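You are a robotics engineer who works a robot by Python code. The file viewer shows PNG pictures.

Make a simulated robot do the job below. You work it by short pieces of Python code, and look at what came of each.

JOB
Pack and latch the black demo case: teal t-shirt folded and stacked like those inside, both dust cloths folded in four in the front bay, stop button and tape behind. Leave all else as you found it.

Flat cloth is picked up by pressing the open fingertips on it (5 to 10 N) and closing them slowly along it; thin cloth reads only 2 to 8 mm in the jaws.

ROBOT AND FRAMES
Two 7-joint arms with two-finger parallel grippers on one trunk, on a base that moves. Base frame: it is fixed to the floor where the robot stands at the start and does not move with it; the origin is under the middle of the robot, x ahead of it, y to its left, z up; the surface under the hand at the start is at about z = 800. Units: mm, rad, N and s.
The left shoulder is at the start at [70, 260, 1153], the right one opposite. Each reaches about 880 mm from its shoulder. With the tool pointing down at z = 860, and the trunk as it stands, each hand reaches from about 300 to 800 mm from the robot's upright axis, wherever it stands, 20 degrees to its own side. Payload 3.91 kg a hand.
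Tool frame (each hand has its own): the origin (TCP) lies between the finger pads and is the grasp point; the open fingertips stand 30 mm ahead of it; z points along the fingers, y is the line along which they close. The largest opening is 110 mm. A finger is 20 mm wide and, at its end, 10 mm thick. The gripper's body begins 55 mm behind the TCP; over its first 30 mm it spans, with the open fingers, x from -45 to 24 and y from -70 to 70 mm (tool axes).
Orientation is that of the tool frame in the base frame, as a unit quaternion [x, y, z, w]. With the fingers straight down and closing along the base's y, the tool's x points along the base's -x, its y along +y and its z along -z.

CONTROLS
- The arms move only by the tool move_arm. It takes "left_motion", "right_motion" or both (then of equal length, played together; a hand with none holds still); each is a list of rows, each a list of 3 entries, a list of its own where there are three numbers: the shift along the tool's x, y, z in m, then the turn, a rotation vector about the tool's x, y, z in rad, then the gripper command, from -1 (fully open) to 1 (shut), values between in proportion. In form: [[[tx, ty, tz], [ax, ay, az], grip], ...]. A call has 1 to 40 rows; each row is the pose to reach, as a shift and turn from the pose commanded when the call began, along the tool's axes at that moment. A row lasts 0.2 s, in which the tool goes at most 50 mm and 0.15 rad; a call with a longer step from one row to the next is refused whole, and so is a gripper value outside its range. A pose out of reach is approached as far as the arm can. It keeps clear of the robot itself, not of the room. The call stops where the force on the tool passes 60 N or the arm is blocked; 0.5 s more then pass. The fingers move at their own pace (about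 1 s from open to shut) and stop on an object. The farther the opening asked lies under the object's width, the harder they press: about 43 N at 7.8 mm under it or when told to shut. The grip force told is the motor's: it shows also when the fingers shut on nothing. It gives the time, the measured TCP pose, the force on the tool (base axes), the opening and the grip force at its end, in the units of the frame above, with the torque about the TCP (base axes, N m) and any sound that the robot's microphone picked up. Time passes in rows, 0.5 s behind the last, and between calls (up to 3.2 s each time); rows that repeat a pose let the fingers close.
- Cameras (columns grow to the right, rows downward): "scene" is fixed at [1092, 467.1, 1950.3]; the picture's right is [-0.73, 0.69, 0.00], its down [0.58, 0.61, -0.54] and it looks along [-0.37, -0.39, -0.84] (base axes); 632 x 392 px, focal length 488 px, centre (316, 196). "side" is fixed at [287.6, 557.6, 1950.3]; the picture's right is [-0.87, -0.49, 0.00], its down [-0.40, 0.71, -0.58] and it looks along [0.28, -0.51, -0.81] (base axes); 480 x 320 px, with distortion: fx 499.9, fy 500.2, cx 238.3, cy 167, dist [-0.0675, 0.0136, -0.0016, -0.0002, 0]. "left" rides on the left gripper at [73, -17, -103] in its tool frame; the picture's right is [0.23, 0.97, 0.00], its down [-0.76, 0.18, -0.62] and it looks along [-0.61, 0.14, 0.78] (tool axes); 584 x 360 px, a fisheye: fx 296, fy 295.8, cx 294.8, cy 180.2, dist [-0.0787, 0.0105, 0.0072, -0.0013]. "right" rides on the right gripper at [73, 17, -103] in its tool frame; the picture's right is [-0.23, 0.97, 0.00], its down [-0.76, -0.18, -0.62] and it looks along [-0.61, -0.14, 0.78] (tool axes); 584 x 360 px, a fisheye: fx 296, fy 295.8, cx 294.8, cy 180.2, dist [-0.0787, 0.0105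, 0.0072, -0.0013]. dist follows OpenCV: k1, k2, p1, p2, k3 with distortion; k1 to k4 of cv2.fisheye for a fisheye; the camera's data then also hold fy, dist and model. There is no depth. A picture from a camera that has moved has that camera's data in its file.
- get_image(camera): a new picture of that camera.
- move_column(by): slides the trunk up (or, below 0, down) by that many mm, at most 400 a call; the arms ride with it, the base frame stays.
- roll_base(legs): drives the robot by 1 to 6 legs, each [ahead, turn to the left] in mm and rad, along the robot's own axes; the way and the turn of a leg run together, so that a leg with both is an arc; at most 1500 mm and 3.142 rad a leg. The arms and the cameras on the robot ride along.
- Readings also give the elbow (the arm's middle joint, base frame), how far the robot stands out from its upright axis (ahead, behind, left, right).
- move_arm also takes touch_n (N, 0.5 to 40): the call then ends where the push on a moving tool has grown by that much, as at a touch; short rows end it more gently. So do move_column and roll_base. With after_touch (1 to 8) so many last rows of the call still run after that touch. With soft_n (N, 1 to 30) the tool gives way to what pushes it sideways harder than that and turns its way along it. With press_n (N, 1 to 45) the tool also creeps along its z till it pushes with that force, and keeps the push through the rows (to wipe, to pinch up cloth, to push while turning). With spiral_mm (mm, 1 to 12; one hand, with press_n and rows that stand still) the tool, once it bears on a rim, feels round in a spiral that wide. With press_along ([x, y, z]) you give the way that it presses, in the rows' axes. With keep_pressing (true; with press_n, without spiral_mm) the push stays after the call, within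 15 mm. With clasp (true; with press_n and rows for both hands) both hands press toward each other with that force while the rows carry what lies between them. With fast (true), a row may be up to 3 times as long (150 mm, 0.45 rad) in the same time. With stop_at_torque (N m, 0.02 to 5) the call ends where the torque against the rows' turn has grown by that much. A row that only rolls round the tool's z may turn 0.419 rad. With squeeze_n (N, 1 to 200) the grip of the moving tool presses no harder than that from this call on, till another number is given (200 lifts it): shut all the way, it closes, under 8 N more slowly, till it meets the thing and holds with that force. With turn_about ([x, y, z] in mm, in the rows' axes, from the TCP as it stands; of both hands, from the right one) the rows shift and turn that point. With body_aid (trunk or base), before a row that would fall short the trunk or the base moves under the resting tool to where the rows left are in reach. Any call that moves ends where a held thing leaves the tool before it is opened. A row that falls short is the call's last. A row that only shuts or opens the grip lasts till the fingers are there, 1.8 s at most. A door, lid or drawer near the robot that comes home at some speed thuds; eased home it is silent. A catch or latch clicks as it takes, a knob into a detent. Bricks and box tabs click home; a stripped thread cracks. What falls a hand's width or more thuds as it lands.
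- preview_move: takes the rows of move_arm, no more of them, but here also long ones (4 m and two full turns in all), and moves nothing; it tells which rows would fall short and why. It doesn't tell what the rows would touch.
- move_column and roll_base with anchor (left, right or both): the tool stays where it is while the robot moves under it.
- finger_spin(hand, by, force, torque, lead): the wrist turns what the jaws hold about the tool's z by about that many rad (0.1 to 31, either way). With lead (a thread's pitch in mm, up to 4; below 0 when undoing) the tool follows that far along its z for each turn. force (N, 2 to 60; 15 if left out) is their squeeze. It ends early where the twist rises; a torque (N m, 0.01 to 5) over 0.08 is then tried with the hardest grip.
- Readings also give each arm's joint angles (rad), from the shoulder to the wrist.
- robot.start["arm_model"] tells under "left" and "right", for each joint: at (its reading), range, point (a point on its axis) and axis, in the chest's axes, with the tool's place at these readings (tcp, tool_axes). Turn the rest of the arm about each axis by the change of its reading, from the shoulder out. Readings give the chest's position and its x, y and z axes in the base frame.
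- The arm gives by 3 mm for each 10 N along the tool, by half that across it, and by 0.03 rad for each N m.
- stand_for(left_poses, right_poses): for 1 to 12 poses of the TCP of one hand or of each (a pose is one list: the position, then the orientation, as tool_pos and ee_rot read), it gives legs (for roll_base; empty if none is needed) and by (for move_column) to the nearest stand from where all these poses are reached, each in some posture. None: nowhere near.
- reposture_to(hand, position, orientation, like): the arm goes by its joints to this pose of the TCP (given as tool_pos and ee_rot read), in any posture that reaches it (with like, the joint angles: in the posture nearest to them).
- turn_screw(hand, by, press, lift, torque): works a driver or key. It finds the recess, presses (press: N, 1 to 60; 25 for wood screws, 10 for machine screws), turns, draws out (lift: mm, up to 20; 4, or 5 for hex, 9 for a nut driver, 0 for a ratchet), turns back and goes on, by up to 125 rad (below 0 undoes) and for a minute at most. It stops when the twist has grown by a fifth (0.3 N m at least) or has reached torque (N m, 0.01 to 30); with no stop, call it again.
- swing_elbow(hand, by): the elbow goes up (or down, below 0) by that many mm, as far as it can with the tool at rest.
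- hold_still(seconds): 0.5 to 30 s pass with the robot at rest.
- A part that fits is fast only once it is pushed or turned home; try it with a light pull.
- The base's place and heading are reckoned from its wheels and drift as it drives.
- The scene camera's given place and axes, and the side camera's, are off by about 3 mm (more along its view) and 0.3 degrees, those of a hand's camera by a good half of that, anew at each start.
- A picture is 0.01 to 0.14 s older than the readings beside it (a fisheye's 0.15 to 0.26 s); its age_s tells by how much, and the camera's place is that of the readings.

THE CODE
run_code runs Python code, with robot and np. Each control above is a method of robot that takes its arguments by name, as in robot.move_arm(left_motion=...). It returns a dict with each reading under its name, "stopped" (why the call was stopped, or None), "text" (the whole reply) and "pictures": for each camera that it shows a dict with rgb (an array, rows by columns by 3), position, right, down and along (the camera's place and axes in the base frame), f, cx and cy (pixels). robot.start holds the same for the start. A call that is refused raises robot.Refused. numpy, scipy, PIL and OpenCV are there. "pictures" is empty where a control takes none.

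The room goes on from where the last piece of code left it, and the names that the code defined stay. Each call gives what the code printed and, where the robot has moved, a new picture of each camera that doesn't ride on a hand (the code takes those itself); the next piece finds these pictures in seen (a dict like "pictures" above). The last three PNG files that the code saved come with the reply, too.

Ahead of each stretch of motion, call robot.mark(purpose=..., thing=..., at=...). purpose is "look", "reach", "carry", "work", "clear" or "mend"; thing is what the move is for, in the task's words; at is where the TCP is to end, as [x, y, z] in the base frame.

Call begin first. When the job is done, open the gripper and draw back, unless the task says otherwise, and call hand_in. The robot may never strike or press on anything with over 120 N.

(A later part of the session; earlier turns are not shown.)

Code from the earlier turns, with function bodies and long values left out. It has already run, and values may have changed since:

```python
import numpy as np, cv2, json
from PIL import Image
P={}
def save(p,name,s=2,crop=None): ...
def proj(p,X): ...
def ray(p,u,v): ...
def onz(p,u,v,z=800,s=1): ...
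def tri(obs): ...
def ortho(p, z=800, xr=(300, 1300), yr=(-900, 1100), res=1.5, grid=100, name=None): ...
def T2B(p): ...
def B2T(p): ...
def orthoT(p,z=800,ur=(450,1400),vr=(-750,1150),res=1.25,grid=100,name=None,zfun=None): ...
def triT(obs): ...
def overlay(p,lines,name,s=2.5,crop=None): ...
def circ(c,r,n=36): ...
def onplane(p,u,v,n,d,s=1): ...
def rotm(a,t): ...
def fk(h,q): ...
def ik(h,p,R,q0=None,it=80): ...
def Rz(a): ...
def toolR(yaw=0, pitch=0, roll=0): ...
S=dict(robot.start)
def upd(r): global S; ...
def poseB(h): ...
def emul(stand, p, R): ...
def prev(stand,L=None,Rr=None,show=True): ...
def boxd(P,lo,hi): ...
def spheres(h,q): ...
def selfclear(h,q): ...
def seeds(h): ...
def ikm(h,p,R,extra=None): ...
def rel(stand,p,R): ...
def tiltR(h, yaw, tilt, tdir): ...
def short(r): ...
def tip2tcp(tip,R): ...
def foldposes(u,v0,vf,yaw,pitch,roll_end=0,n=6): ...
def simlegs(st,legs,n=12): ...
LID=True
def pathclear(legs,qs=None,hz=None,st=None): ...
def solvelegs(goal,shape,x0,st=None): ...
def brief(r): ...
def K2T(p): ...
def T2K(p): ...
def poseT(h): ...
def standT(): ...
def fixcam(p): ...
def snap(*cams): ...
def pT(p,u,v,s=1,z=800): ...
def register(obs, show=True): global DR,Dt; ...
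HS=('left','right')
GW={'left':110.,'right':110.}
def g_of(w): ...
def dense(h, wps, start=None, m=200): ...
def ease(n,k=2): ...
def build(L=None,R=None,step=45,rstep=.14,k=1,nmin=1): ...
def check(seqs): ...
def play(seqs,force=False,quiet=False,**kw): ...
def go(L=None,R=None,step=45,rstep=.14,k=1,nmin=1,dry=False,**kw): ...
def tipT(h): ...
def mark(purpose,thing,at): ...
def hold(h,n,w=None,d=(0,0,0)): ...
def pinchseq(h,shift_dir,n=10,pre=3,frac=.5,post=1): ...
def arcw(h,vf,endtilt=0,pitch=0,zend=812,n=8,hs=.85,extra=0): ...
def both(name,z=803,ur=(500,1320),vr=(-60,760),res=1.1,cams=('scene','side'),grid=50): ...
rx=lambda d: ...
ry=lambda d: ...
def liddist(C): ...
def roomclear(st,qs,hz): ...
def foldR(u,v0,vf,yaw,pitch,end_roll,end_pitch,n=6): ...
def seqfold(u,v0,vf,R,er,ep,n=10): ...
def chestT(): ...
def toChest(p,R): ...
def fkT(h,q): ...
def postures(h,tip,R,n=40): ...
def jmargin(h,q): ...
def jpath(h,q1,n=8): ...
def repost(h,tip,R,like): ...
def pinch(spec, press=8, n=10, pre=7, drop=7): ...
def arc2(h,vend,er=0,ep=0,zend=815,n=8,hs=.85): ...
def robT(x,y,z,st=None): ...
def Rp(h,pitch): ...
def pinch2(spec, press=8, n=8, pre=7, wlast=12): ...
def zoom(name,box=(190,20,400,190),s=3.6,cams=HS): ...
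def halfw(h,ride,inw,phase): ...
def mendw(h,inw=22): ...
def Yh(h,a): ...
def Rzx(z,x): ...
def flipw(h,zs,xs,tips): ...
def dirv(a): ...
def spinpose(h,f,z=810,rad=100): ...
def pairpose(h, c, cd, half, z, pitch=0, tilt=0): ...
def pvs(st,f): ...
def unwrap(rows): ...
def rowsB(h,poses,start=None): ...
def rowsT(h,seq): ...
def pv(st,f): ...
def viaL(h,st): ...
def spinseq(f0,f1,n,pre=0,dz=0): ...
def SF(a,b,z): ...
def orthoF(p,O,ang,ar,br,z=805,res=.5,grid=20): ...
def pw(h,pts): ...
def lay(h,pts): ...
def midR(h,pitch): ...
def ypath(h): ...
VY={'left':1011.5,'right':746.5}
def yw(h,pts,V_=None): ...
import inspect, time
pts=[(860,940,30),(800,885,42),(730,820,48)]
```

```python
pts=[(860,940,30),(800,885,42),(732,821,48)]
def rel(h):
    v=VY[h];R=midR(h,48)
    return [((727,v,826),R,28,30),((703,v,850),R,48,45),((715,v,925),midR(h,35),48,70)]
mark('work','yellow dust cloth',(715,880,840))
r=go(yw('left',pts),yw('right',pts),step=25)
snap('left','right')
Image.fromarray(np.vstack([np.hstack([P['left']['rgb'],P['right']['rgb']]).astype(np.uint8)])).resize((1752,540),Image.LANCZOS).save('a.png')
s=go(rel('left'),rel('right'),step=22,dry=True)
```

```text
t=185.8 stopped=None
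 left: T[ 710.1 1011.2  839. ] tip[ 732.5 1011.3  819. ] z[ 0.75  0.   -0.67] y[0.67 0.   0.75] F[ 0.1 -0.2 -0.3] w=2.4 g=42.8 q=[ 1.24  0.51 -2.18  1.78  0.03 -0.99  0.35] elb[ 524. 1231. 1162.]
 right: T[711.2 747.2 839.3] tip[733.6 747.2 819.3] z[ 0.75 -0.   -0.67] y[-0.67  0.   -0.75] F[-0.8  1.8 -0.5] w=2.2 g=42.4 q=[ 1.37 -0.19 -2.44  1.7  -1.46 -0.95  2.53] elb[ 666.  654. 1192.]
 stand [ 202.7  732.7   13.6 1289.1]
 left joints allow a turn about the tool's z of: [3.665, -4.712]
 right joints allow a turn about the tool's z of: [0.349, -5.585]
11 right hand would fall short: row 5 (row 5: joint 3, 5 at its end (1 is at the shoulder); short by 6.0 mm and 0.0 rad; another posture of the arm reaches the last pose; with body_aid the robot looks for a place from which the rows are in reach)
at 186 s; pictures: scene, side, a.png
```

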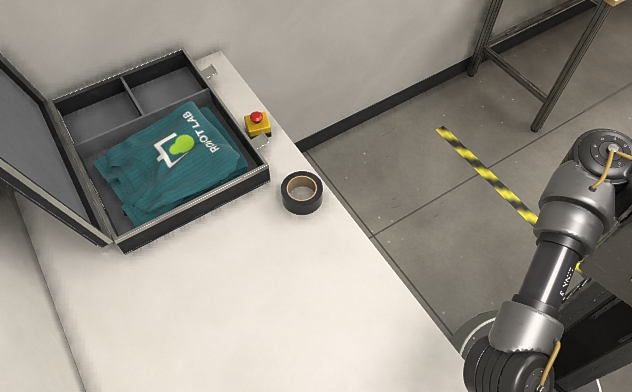

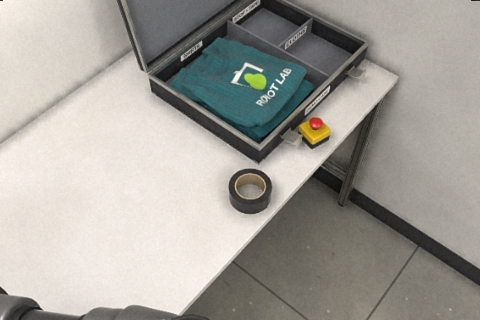

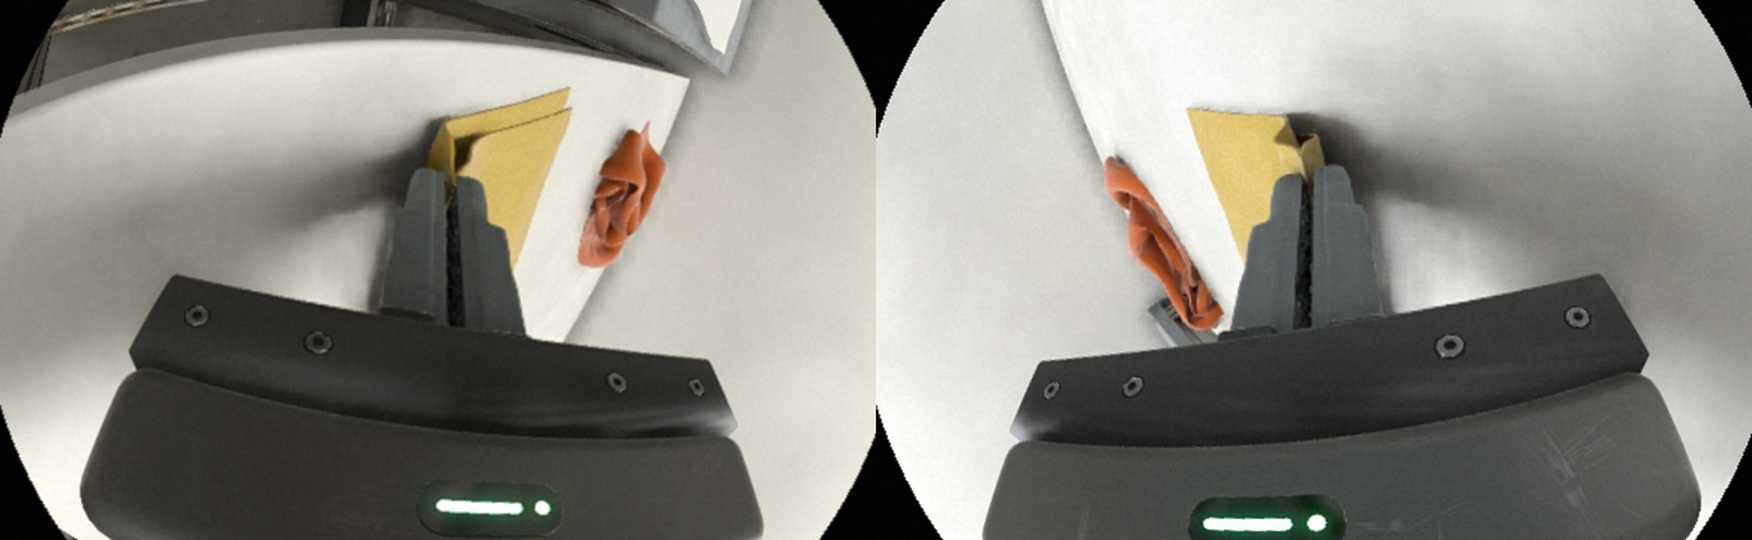

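```python
RL=midR('left',48);RR=midR('right',48)
Lw=[((729,1013,826),RL,28,35),((712,1040,842),RL,48,45),((725,1045,900),midR('left',35),48,70),((790,1040,980),midR('left',10),48,220)]
Rw=[((729,745,826),RR,28,35),((714,716,842),RR,48,45),((730,725,900),ry(35)@toolR(105),48,70),((780,870,915),ry(0)@toolR(180),40,220)]
s=go(Lw,Rw,step=30,dry=True)
```

```text
19 right hand would fall short: row 4 (row 4: joint 3, 5 at its end (1 is at the shoulder); short by 11.0 mm and 0.0 rad; another posture of the arm reaches the last pose; with body_aid the robot looks for a place from which the rows are in reach)
at 186 s; pictures: scene, side
```

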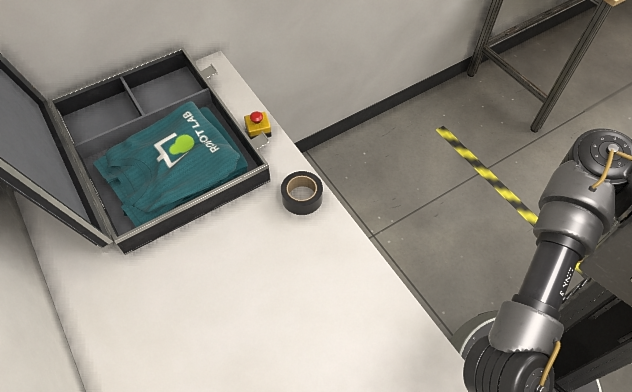

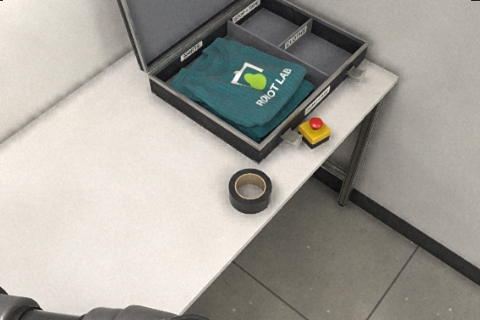

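```python
for p1,p2,p3 in [(46,40,28),(45,36,22),(44,33,20)]:
    Lw=[((730,1014,826),midR('left',p1),28,35),((720,1043,838),midR('left',p2),48,45),((728,1047,900),midR('left',p3),48,70),((790,1040,980),midR('left',10),48,220)]
    Rw=[((730,744,826),midR('right',p1),28,35),((722,713,838),midR('right',p2),48,45),((732,722,900),ry(p3)@toolR(105),48,70),((780,870,915),ry(0)@toolR(180),40,220)]
    s=go(Lw,Rw,step=30,dry=True)
```

```text
18 every row is in reach
18 every row is in reach
18 every row is in reach
at 186 s; pictures: scene, side
```

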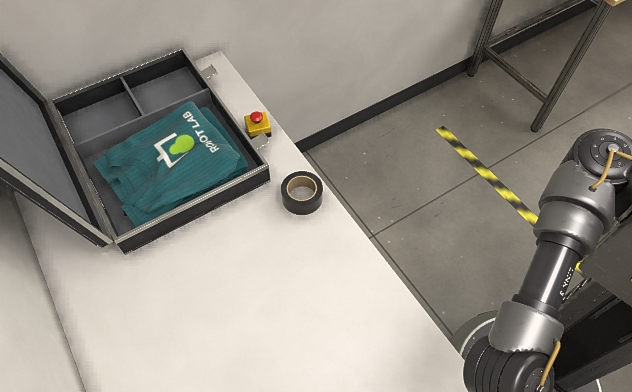

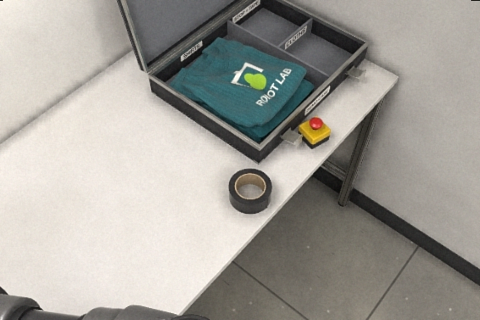

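```python
p1,p2,p3=46,40,28
Lw=[((730,1014,826),midR('left',p1),30,55),((720,1043,838),midR('left',p2),48,50),((728,1050,900),midR('left',p3),48,70),((790,1065,985),midR('left',10),48,220)]
Rw=[((730,744,826),midR('right',p1),30,55),((722,713,838),midR('right',p2),48,50),((732,722,900),ry(p3)@toolR(105),48,70),((780,872,925),ry(0)@toolR(180),40,220)]
mark('clear','yellow dust cloth',(780,872,955))
r=go(Lw,Rw,step=30)
snap('left','right')
Image.fromarray(np.vstack([np.hstack([P['left']['rgb'],P['right']['rgb']]).astype(np.uint8)])).resize((1752,540),Image.LANCZOS).save('a.png')
both('b.png',z=804,ur=(650,950),vr=(680,1080),res=.5,cams=HS,grid=50)
```

```text
t=190.2 stopped=None
 left: T[ 785.5 1064.9 1015.7] tip[ 790.5 1064.7  986.1] z[ 0.17 -0.01 -0.99] y[ 0.99 -0.    0.17] F[-0.4  0.2 -0.3] w=46.2 g=0.1 q=[ 1.7   0.34 -1.88  1.3  -1.21  0.07  0.74] elb[ 581. 1175. 1325.]
 right: T[780.4 870.9 955.8] tip[780.3 871.1 925.8] z[-0.    0.01 -1.  ] y[-0.01 -1.   -0.01] F[-0.   0.2 -0.2] w=40.0 g=0.1 q=[ 1.69 -0.18 -2.22  1.04 -1.02  0.43 -0.02] elb[ 677.  660. 1315.]
 stand [ 202.7  732.6   13.6 1289.6]
 left joints allow a turn about the tool's z of: [4.014, -2.269]
 right joints allow a turn about the tool's z of: [3.316, -3.142]
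at 190 s; pictures: scene, side, a.png, b.png
```

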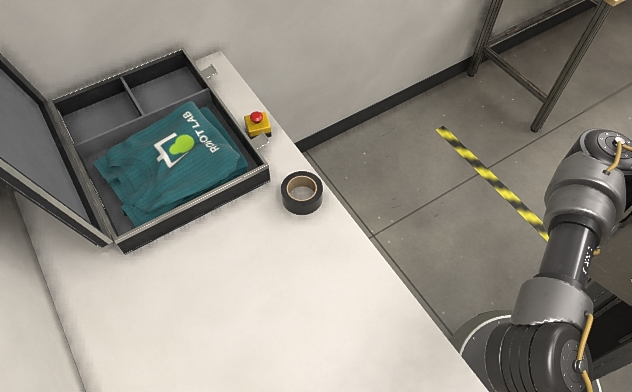

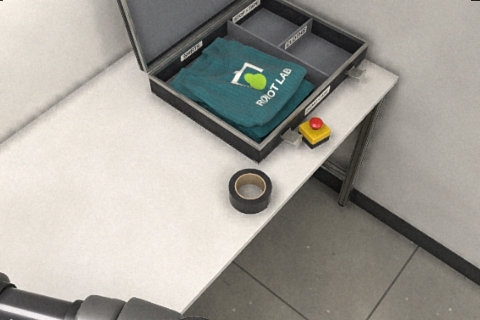

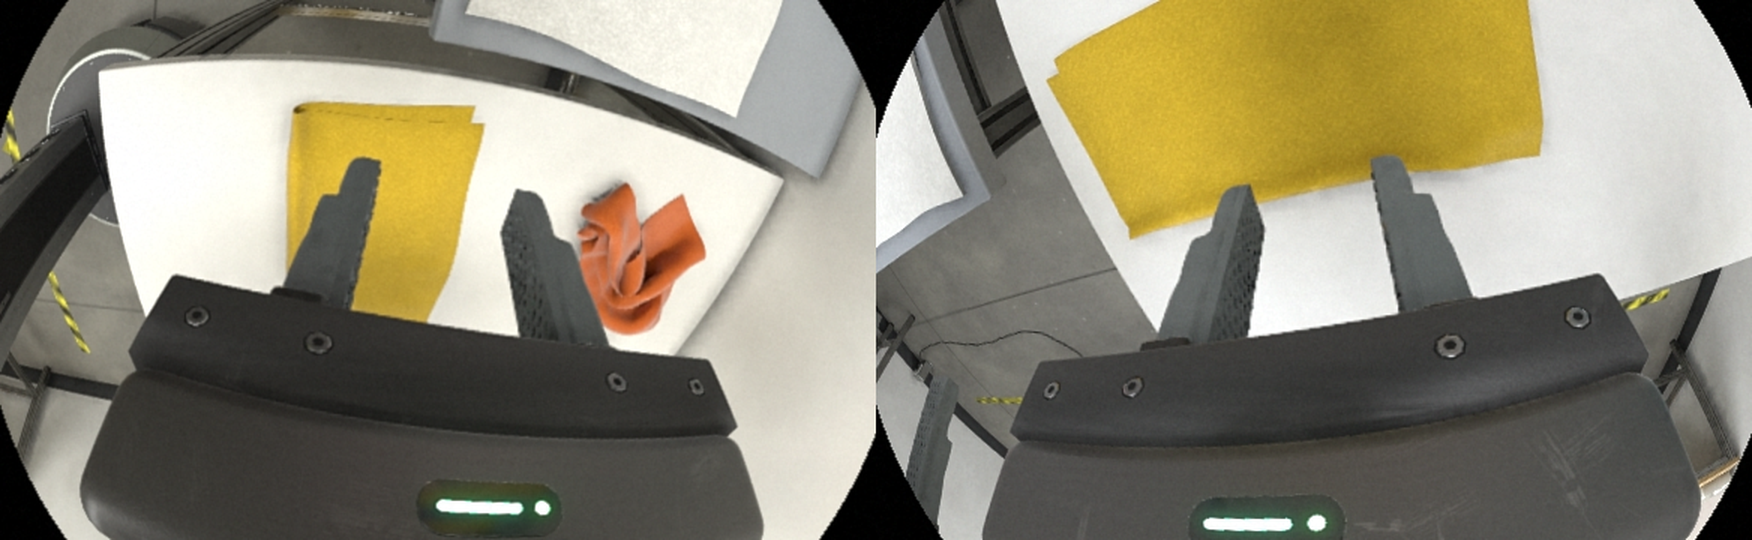

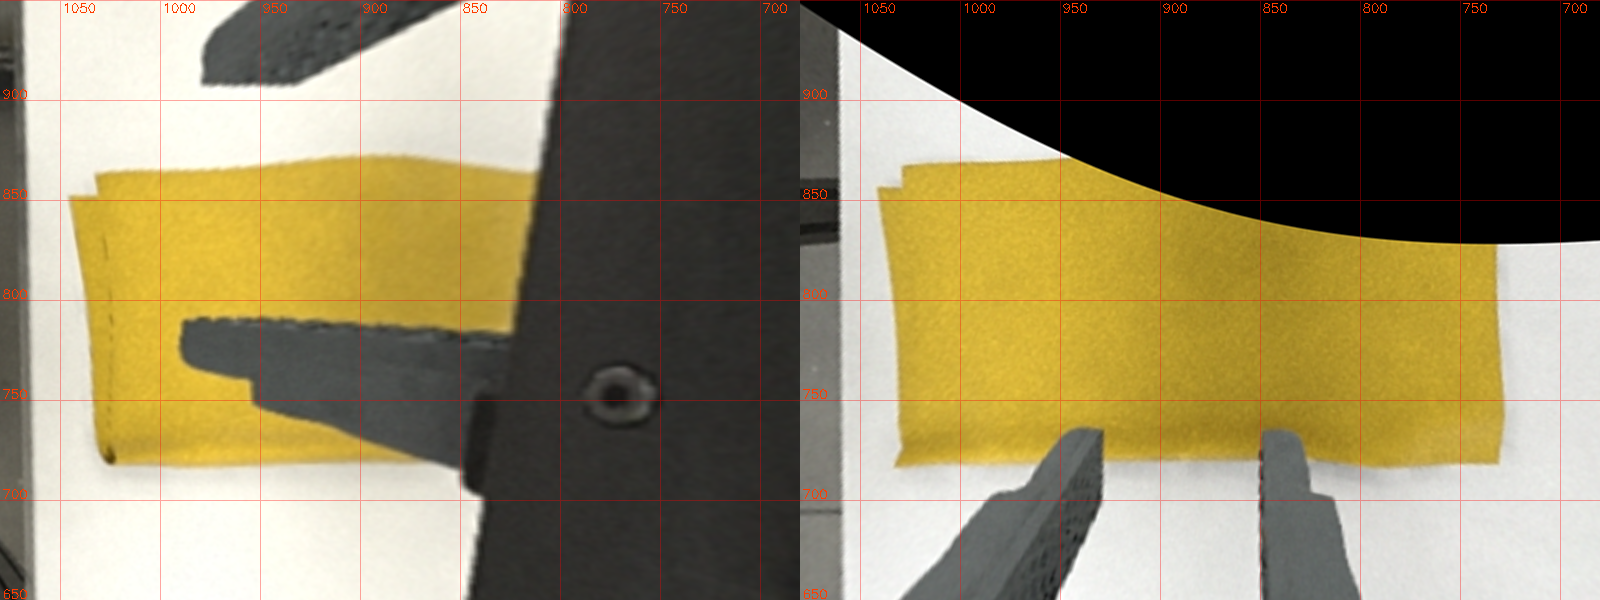

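```python
Rm=toolR(180)
mark('reach','yellow dust cloth',(791,882,833))
r=go(None,[((790,881,850),Rm,52),((791,882,809),Rm,52)],step=35)
r=pinch2({'right':((791,882,803),Rm,52,(0,0,0),0)},press=8,n=8,pre=6)
snap('left','right')
Image.fromarray(np.vstack([np.hstack([P['left']['rgb'],P['right']['rgb']]).astype(np.uint8)])).resize((1752,540),Image.LANCZOS).save('a.png')
```

```text
t=191.6 stopped=None
 left: T[ 785.5 1065.3 1015.3] tip[ 790.6 1065.2  985.7] z[ 0.17 -0.   -0.99] y[0.99 0.   0.17] F[-0.1  0.1 -0.2] w=46.2 g=0.0 q=[ 1.7   0.34 -1.88  1.3  -1.21  0.07  0.74] elb[ 581. 1175. 1325.]
 right: T[790.6 882.8 839.5] tip[790.7 882.9 809.5] z[ 0.  0. -1.] y[ 0. -1. -0.] F[0.1 0.  0.1] w=51.8 g=0.2 q=[ 1.36 -0.36 -2.4   0.5  -0.97  0.52 -0.22] elb[ 633.  712. 1196.]
 stand [ 202.6  733.    13.6 1289.5]
 right joints allow a turn about the tool's z of: [3.316, -2.967]
t=201.7 stopped=None
 left: T[ 784.9 1065.2 1015.5] tip[ 790.1 1065.   985.9] z[ 0.17 -0.01 -0.99] y[0.99 0.   0.17] F[-0.1  0.3 -0.2] w=46.2 g=0.1 q=[ 1.69  0.34 -1.88  1.3  -1.21  0.07  0.74] elb[ 581. 1175. 1325.]
 right: T[792.1 882.5 831.8] tip[792.2 882.3 801.8] z[ 0.   -0.01 -1.  ] y[-0.   -1.    0.01] F[-1.6  0.5  8. ] w=3.8 g=9.2 q=[ 1.32 -0.4  -2.5   0.4  -0.94  0.6  -0.22] elb[ 621.  722. 1181.]
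 stand [ 201.9  732.7   13.6 1289.4]
 left_mean force: [-0.16, 0.1, -0.25]
 right_mean force: [-0.77, 0.56, 8.22]
 right joints allow a turn about the tool's z of: [3.316, -2.967]
at 202 s; pictures: scene, side, a.png
```

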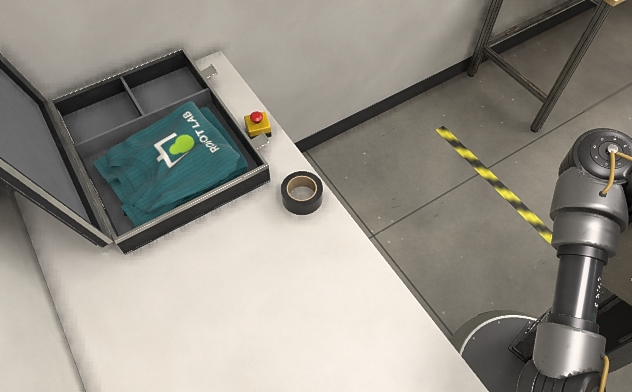

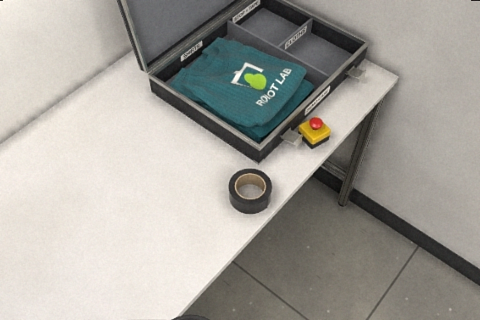

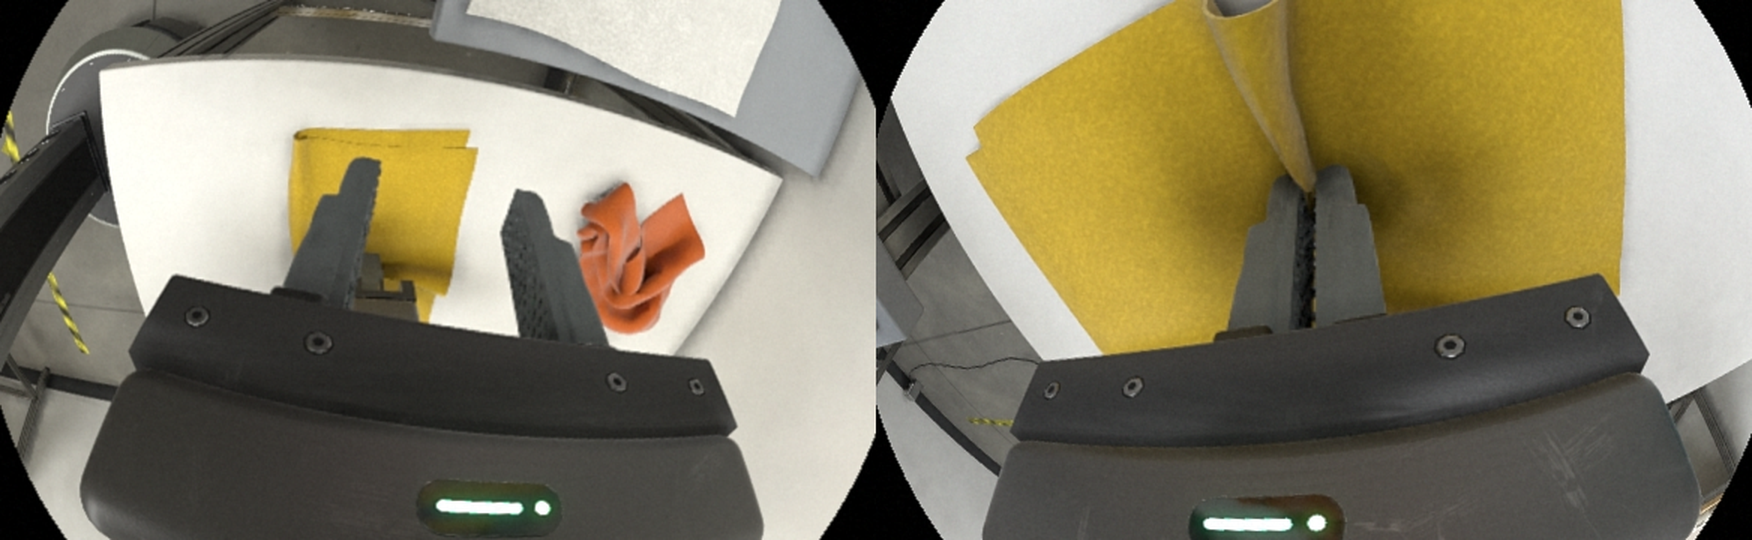

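```python
mark('work','yellow dust cloth',(792,882,1000))
r=go(None,[((792,882,965),Rm,0)],step=22)
snap('left','right')
Image.fromarray(np.vstack([np.hstack([P['left']['rgb'],P['right']['rgb']]).astype(np.uint8)])).resize((1752,540),Image.LANCZOS).save('a.png')
```

```text
t=204.0 stopped=None
 left: T[ 785.4 1065.5 1015.1] tip[ 790.5 1065.4  985.5] z[ 0.17 -0.   -0.99] y[0.99 0.   0.17] F[-0.1 -0.  -0.1] w=46.2 g=0.0 q=[ 1.69  0.34 -1.88  1.3  -1.21  0.07  0.74] elb[ 581. 1175. 1325.]
 right: T[791.6 880.5 991.9] tip[791.8 880.5 961.9] z[ 0.01  0.   -1.  ] y[ 0. -1. -0.] F[-0.3  0.3 -0.3] w=3.5 g=9.1 q=[ 1.68 -0.2  -2.07  0.91 -1.21  0.4  -0.18] elb[ 673.  667. 1316.]
 stand [ 202.6  733.2   13.6 1289.4]
 right joints allow a turn about the tool's z of: [3.316, -3.142]
at 205 s; pictures: scene, side, a.png
```

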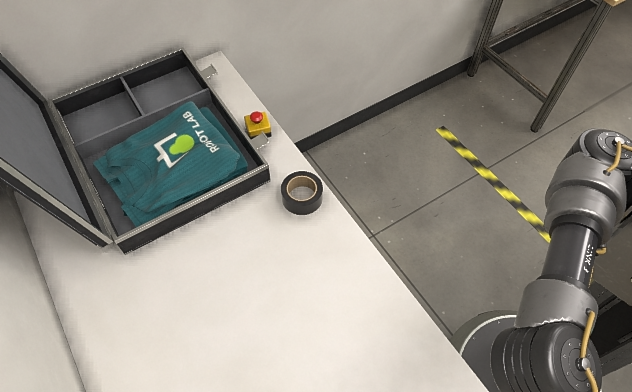

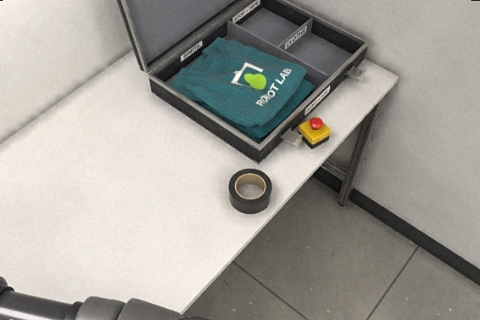

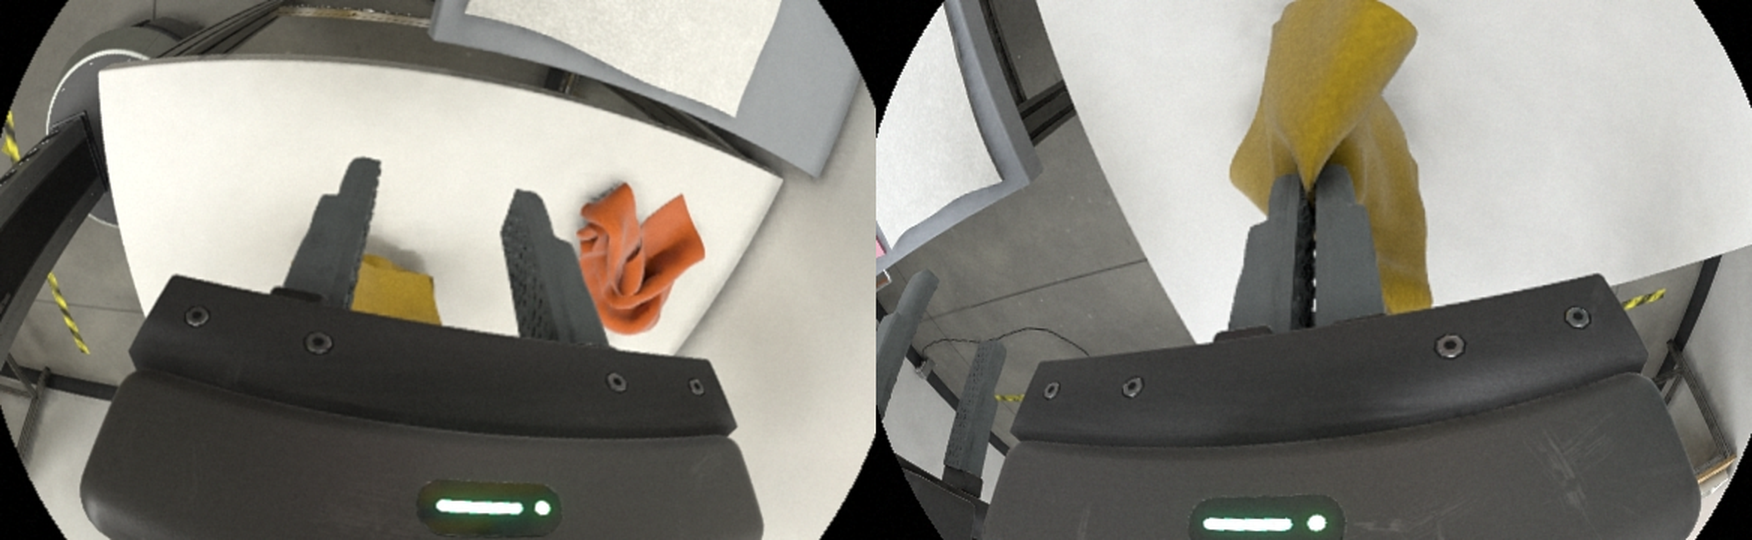

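```python
print(r['text'])
PO1=P['left']
orthoT(P['left'],z=803,ur=(930,1320),vr=(740,1080),res=.4,grid=50,name='a.png')
save(P['left'],'b.png',6,crop=(370,100,500,240))
print(S['left_joint angles'])
```

```text
t: 204.0
left_tool_pos: [995.6, 875.6, 1015.1]
left_ee_rot: [0.785, 0.614, 0.051, 0.069]
left_contact_force: [-0.1, 0.0, -0.1]
left_ft_torque: [-0.01, -0.01, -0.01]
left_width: 46.2
left_gripper_force: 0.0
left_joint angles: [1.693, 0.339, -1.883, 1.304, -1.208, 0.072, 0.745]
left_elbow: [786.0, 1049.0, 1325.0]
right_tool_pos: [957.1, 694.5, 991.9]
right_ee_rot: [0.993, -0.121, 0.003, -0.001]
right_contact_force: [-0.2, 0.3, -0.3]
right_ft_torque: [-0.05, -0.03, 0.0]
right_width: 3.5
right_gripper_force: 9.1
right_joint angles: [1.684, -0.199, -2.072, 0.909, -1.206, 0.4, -0.176]
right_elbow: [784.0, 532.0, 1316.0]
right joints allow a turn about the tool's z of: [3.316, -3.142]
trunk travel left (down, up): [-799.0, 141.0]
robot x, y, heading: [352.4, 694.1, -0.011]
stands out: [700.0, 280.0, 440.0, 330.0]
chest position: [349.9, 693.3, 1289.4]
chest axes: [[1.0, -0.0049, -0.0003], [0.0049, 1.0, -0.0003], [0.0003, 0.0003, 1.0]]
[1.693, 0.339, -1.883, 1.304, -1.208, 0.072, 0.745]
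at 205 s; pictures: a.png, b.png
```

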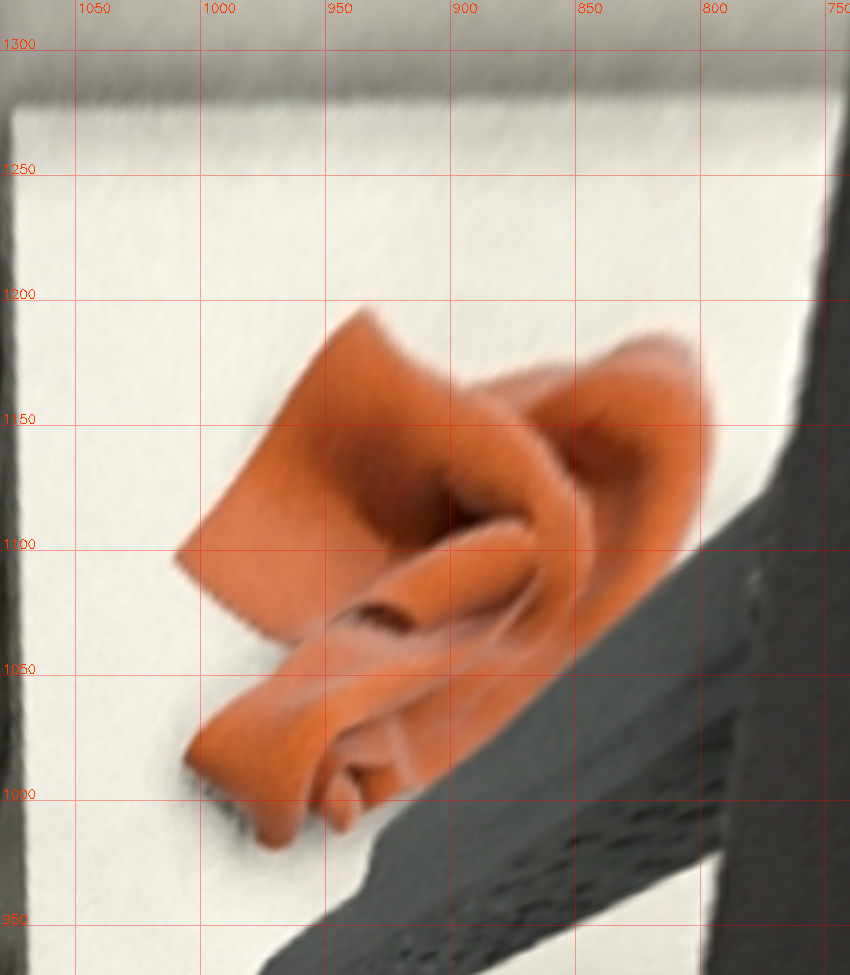

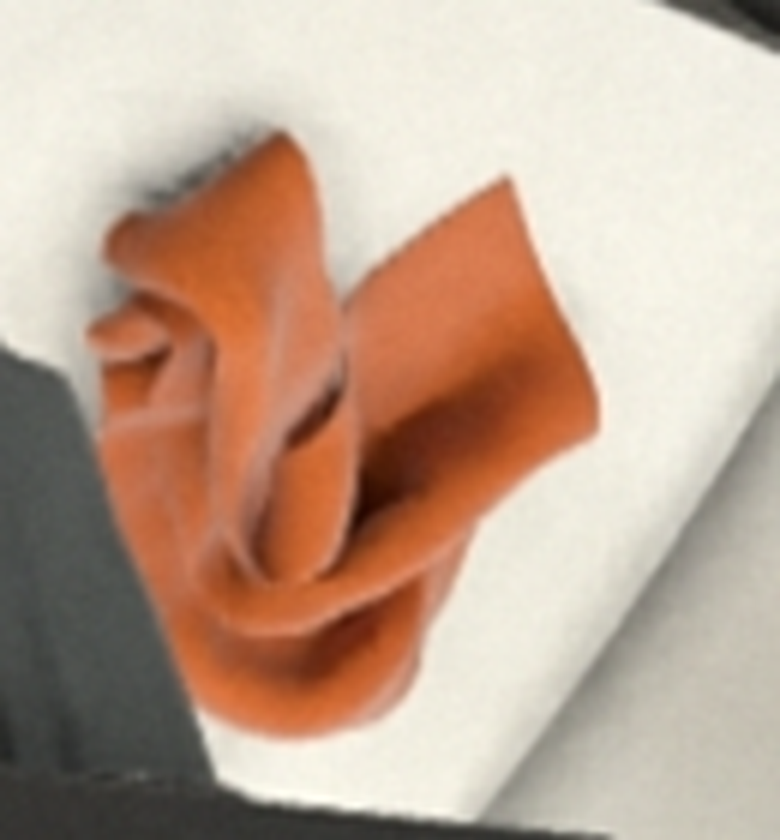

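```python
st=standT();print(st, LID)
legs=[[195,np.radians(-40)]]
print(pathclear(legs))
e=simlegs(st,legs)[-1]
Rc=toolR(-174)
for dz in (0,):
    rr=prev((e[0],e[1],e[2],dz),[(tip2tcp((1090,950,930),Rc),Rc),(tip2tcp((1105,978,802),Rc),Rc),(tip2tcp((1000,800,1250),ry(30)@Rc),ry(30)@Rc)],None)
```

```text
(np.float64(202.55547362185126), np.float64(733.1816848552351), np.float64(13.643441241443222), np.float64(1289.4)) True
(array([392.5, 712. , -26.4]), {'wallR': 949, 'wallB': 188, 'lid': 449, 'col': 163, 'legs': 50})
every row is in reach
at 206 s; pictures: scene, side
```

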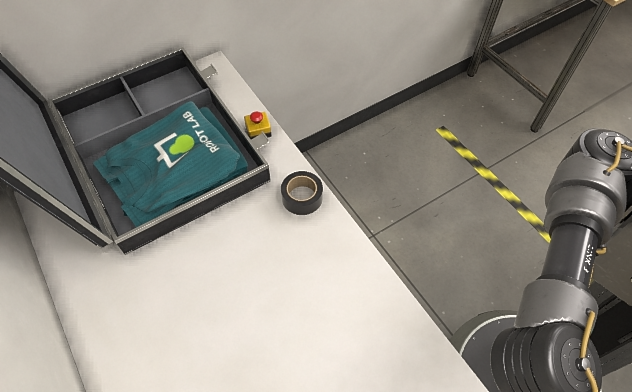

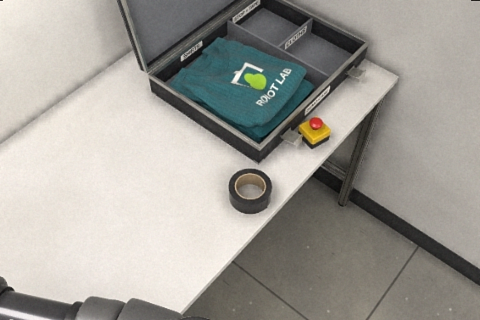

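```python
mark('reach','orange dust cloth',(1090,965,960))
r=upd(robot.roll_base(legs=[[195,float(np.radians(-40))]]));brief(r)
snap('scene','side','left','right')
Image.fromarray(np.vstack([np.hstack([P['left']['rgb'],P['right']['rgb']]).astype(np.uint8)])).resize((1752,540),Image.LANCZOS).save('a.png')
s=go([((1085,960,935),toolR(-174),40)],None,dry=True)
```

```text
t=208.1 stopped=None
 left: T[1051.6  599.4 1016.1] tip[1055.5  596.   986.6] z[ 0.13 -0.11 -0.98] y[ 0.76 -0.63  0.17] F[0.  0.5 0. ] w=46.2 g=0.0 q=[ 1.69  0.34 -1.88  1.31 -1.21  0.07  0.75] elb[ 959.  813. 1325.]
 right: T[938.7 453.3 992.1] tip[938.9 453.4 962.1] z[ 0.  0. -1.] y[-0.64 -0.77 -0.01] F[ 0.   0.3 -0.5] w=3.5 g=8.1 q=[ 1.68 -0.2  -2.07  0.91 -1.2   0.4  -0.18] elb[ 706.  363. 1316.]
 stand [ 390.6  714.6  -25.9 1289.5]
10 every row is in reach
at 211 s; pictures: scene, side, a.png
```

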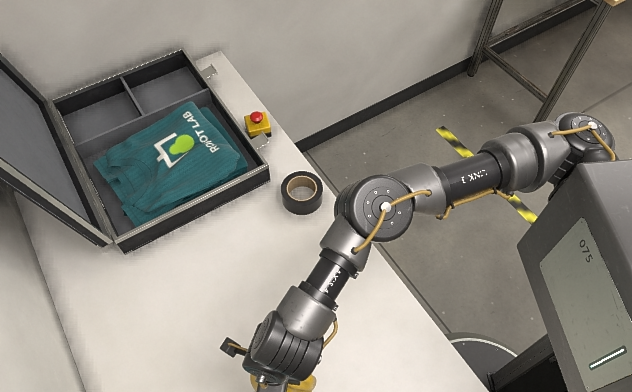

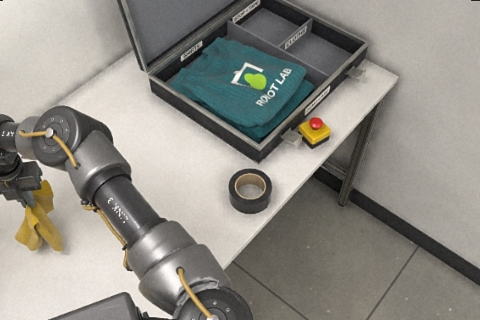

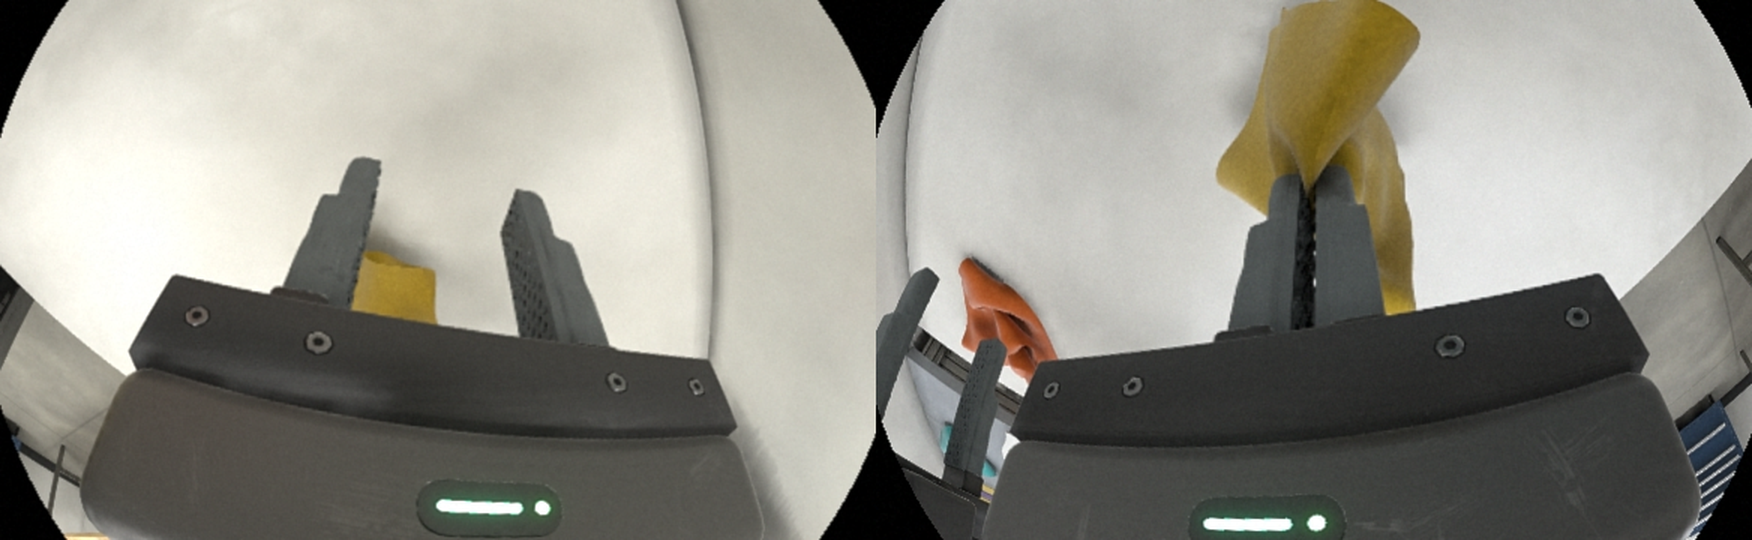

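```python
r=go([((1085,960,935),toolR(-174),40)],None)
snap('scene','side','left','right')
save(P['side'],'a.png',7,crop=(0,150,110,270))
save(P['left'],'b.png',2.5)
orthoT(P['left'],z=803,ur=(930,1320),vr=(740,1100),res=.4,grid=50,name='c.png')
```

```text
t=214.5 stopped=None
 left: T[1086.1  958.7  964.3] tip[1086.   958.8  934.3] z[-0.  0. -1.] y[ 0.1  -0.99 -0.  ] F[-0.3  0.3 -0.6] w=40.2 g=0.1 q=[ 1.78  0.98 -2.19  1.42 -1.14  0.18 -0.57] elb[ 941. 1055. 1320.]
 right: T[939.7 452.  991.2] tip[939.8 452.1 961.2] z[ 0.01  0.   -1.  ] y[-0.64 -0.77 -0.01] F[-0.1  0.3 -0.4] w=3.5 g=8.9 q=[ 1.68 -0.2  -2.07  0.91 -1.2   0.4  -0.18] elb[ 706.  363. 1316.]
 stand [ 391.8  712.6  -25.9 1289.9]
 left joints allow a turn about the tool's z of: [2.443, -3.665]
at 215 s; pictures: scene, side, a.png, b.png, c.png
```

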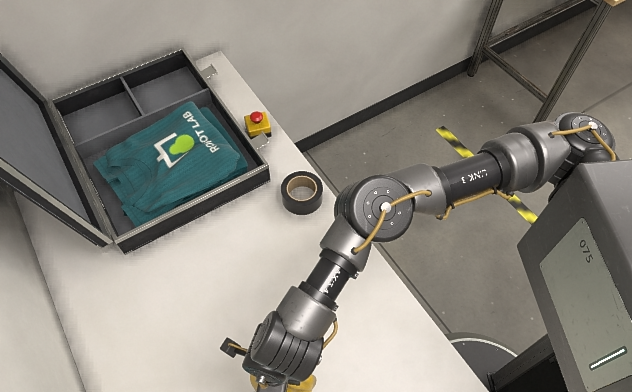

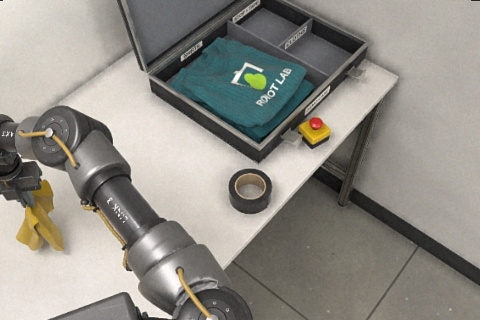

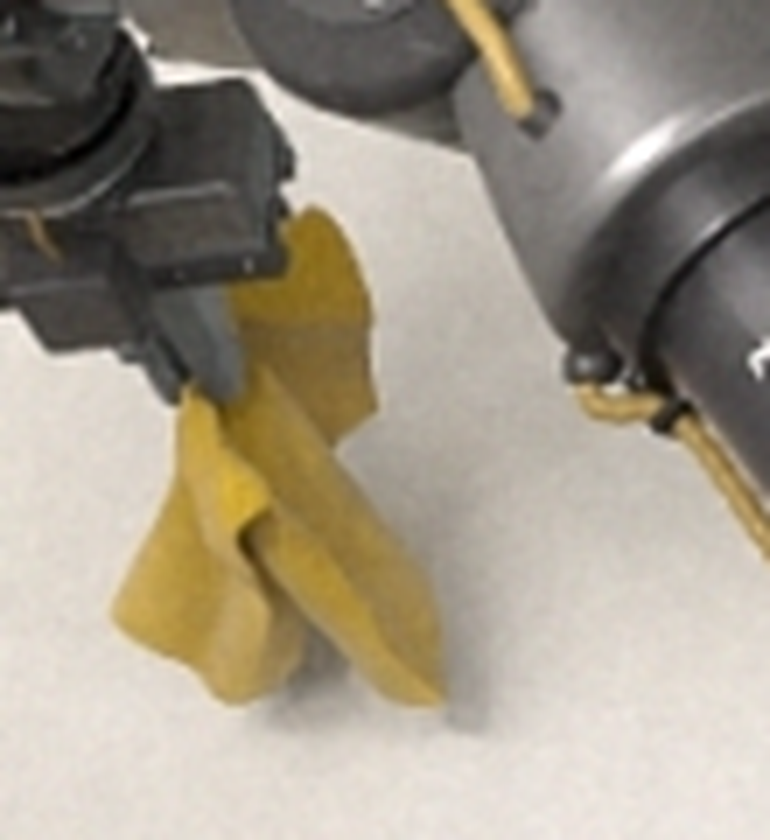

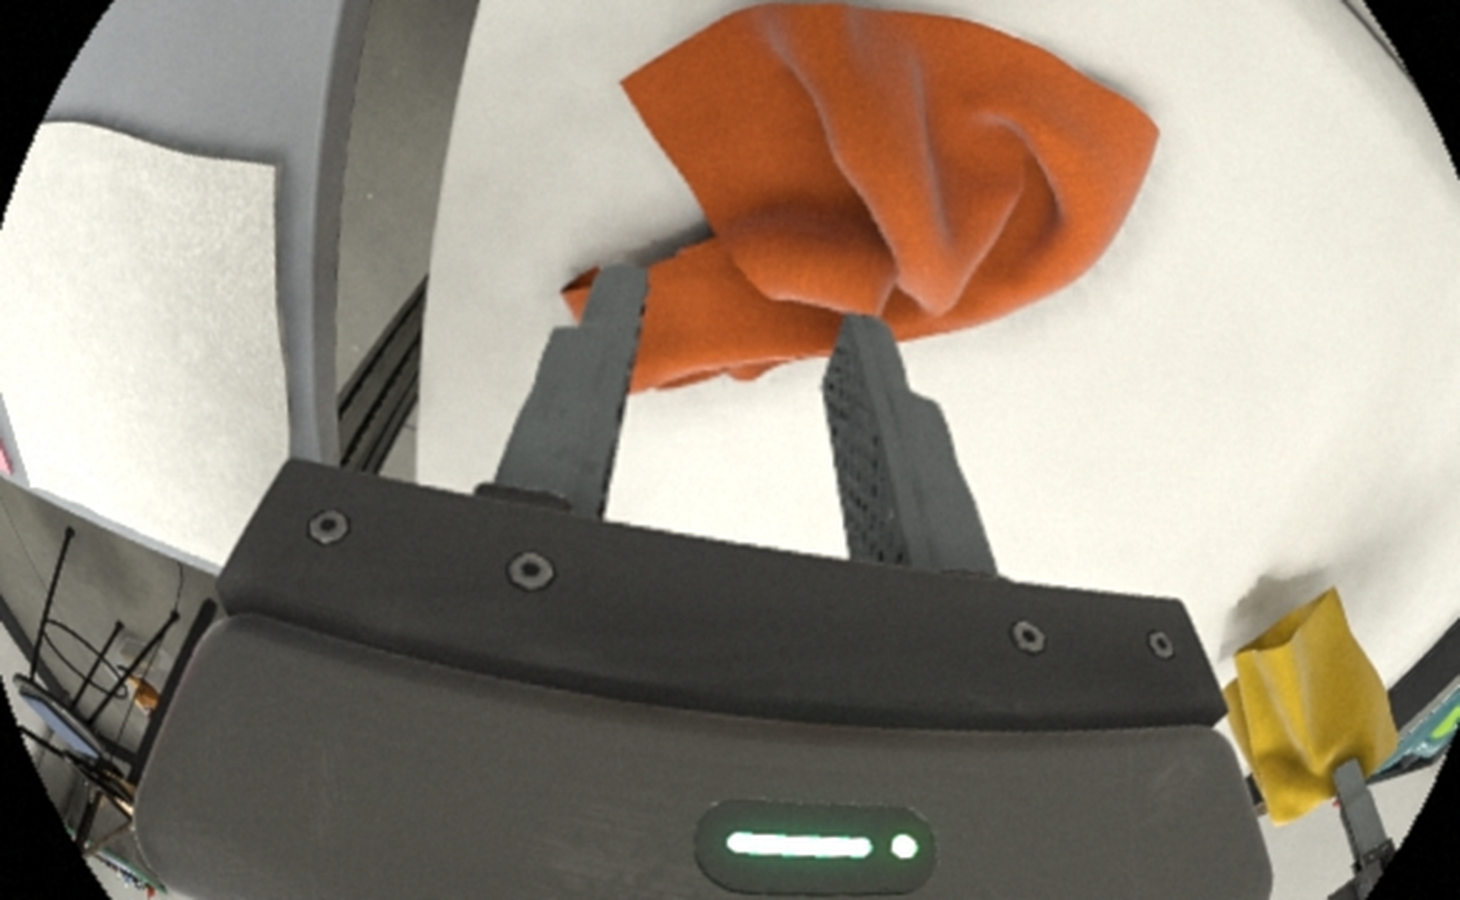

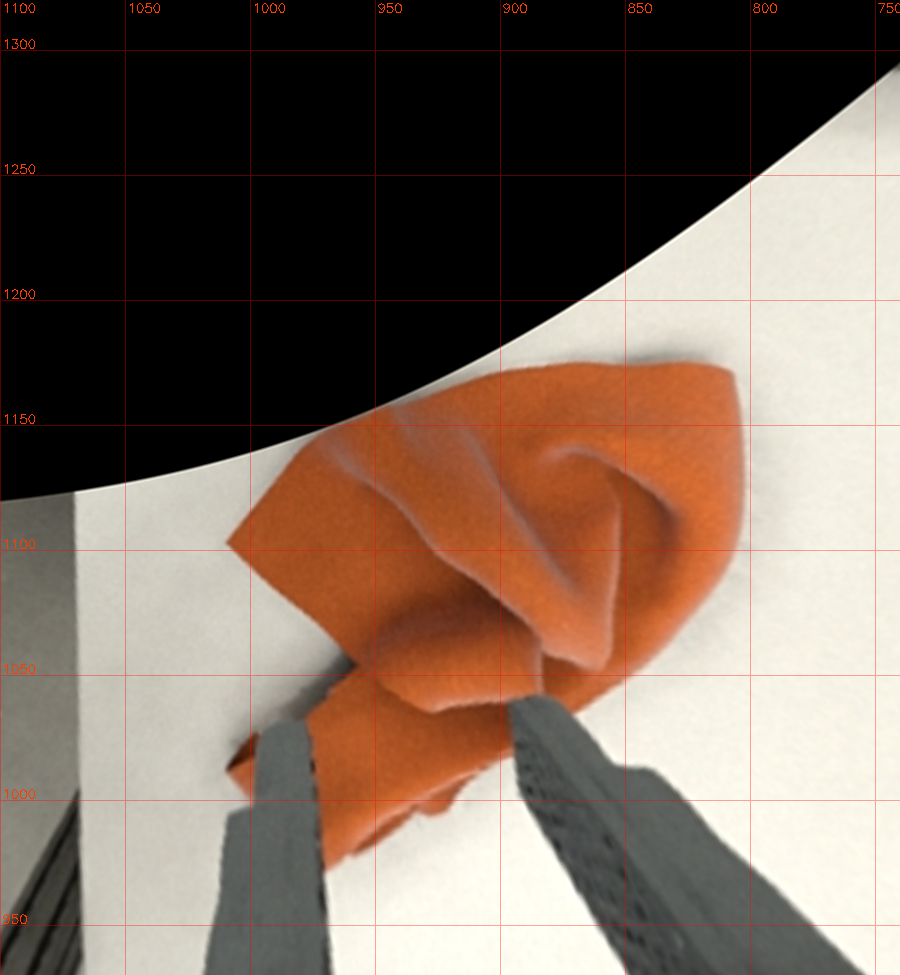

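```python
Rc=toolR(-178)
mark('reach','orange dust cloth',(1104,982,832))
r=go([((1101,980,860),Rc,38),((1103,982,806),Rc,38)],None,step=35)
r=pinch2({'left':((1103,982,801),Rc,38,(0,0,0),0)},press=8,n=6,pre=6)
snap('left')
save(P['left'],'b.png',2.5)
```

```text
t=216.0 stopped=None
 left: T[1102.6  981.7  835.9] tip[1102.7  981.6  805.9] z[ 0. -0. -1.] y[ 0.04 -1.    0.  ] F[-0.4  0.   0. ] w=37.3 g=0.0 q=[ 1.43  0.88 -2.15  1.1  -0.9   0.21 -0.76] elb[ 950. 1023. 1237.]
 right: T[939.4 452.1 991.4] tip[939.6 452.3 961.4] z[ 0.01  0.   -1.  ] y[-0.64 -0.77 -0.01] F[ 0.1  0.4 -0.5] w=3.5 g=8.8 q=[ 1.68 -0.2  -2.07  0.91 -1.2   0.4  -0.18] elb[ 706.  363. 1316.]
 stand [ 391.5  712.8  -25.9 1291.2]
 left joints allow a turn about the tool's z of: [2.443, -4.189]
t=225.3 stopped=None
 left: T[1103.4  981.3  831.1] tip[1103.5  981.3  801.1] z[ 0.  0. -1.] y[ 0.03 -1.   -0.  ] F[0.5 0.5 8.9] w=3.0 g=5.0 q=[ 1.41  0.87 -2.15  1.07 -0.89  0.22 -0.78] elb[ 951. 1018. 1232.]
 right: T[938.7 451.9 991.8] tip[938.8 452.  961.8] z[ 0.01  0.   -1.  ] y[-0.64 -0.77 -0.01] F[ 0.   0.4 -0.2] w=3.5 g=8.2 q=[ 1.68 -0.2  -2.07  0.91 -1.2   0.4  -0.18] elb[ 706.  363. 1316.]
 stand [ 390.6  712.4  -25.9 1291.2]
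 left_mean force: [0.43, 0.37, 8.17]
 right_mean force: [0.04, 0.29, -0.31]
 left joints allow a turn about the tool's z of: [2.443, -4.189]
at 226 s; pictures: scene, side, b.png
```

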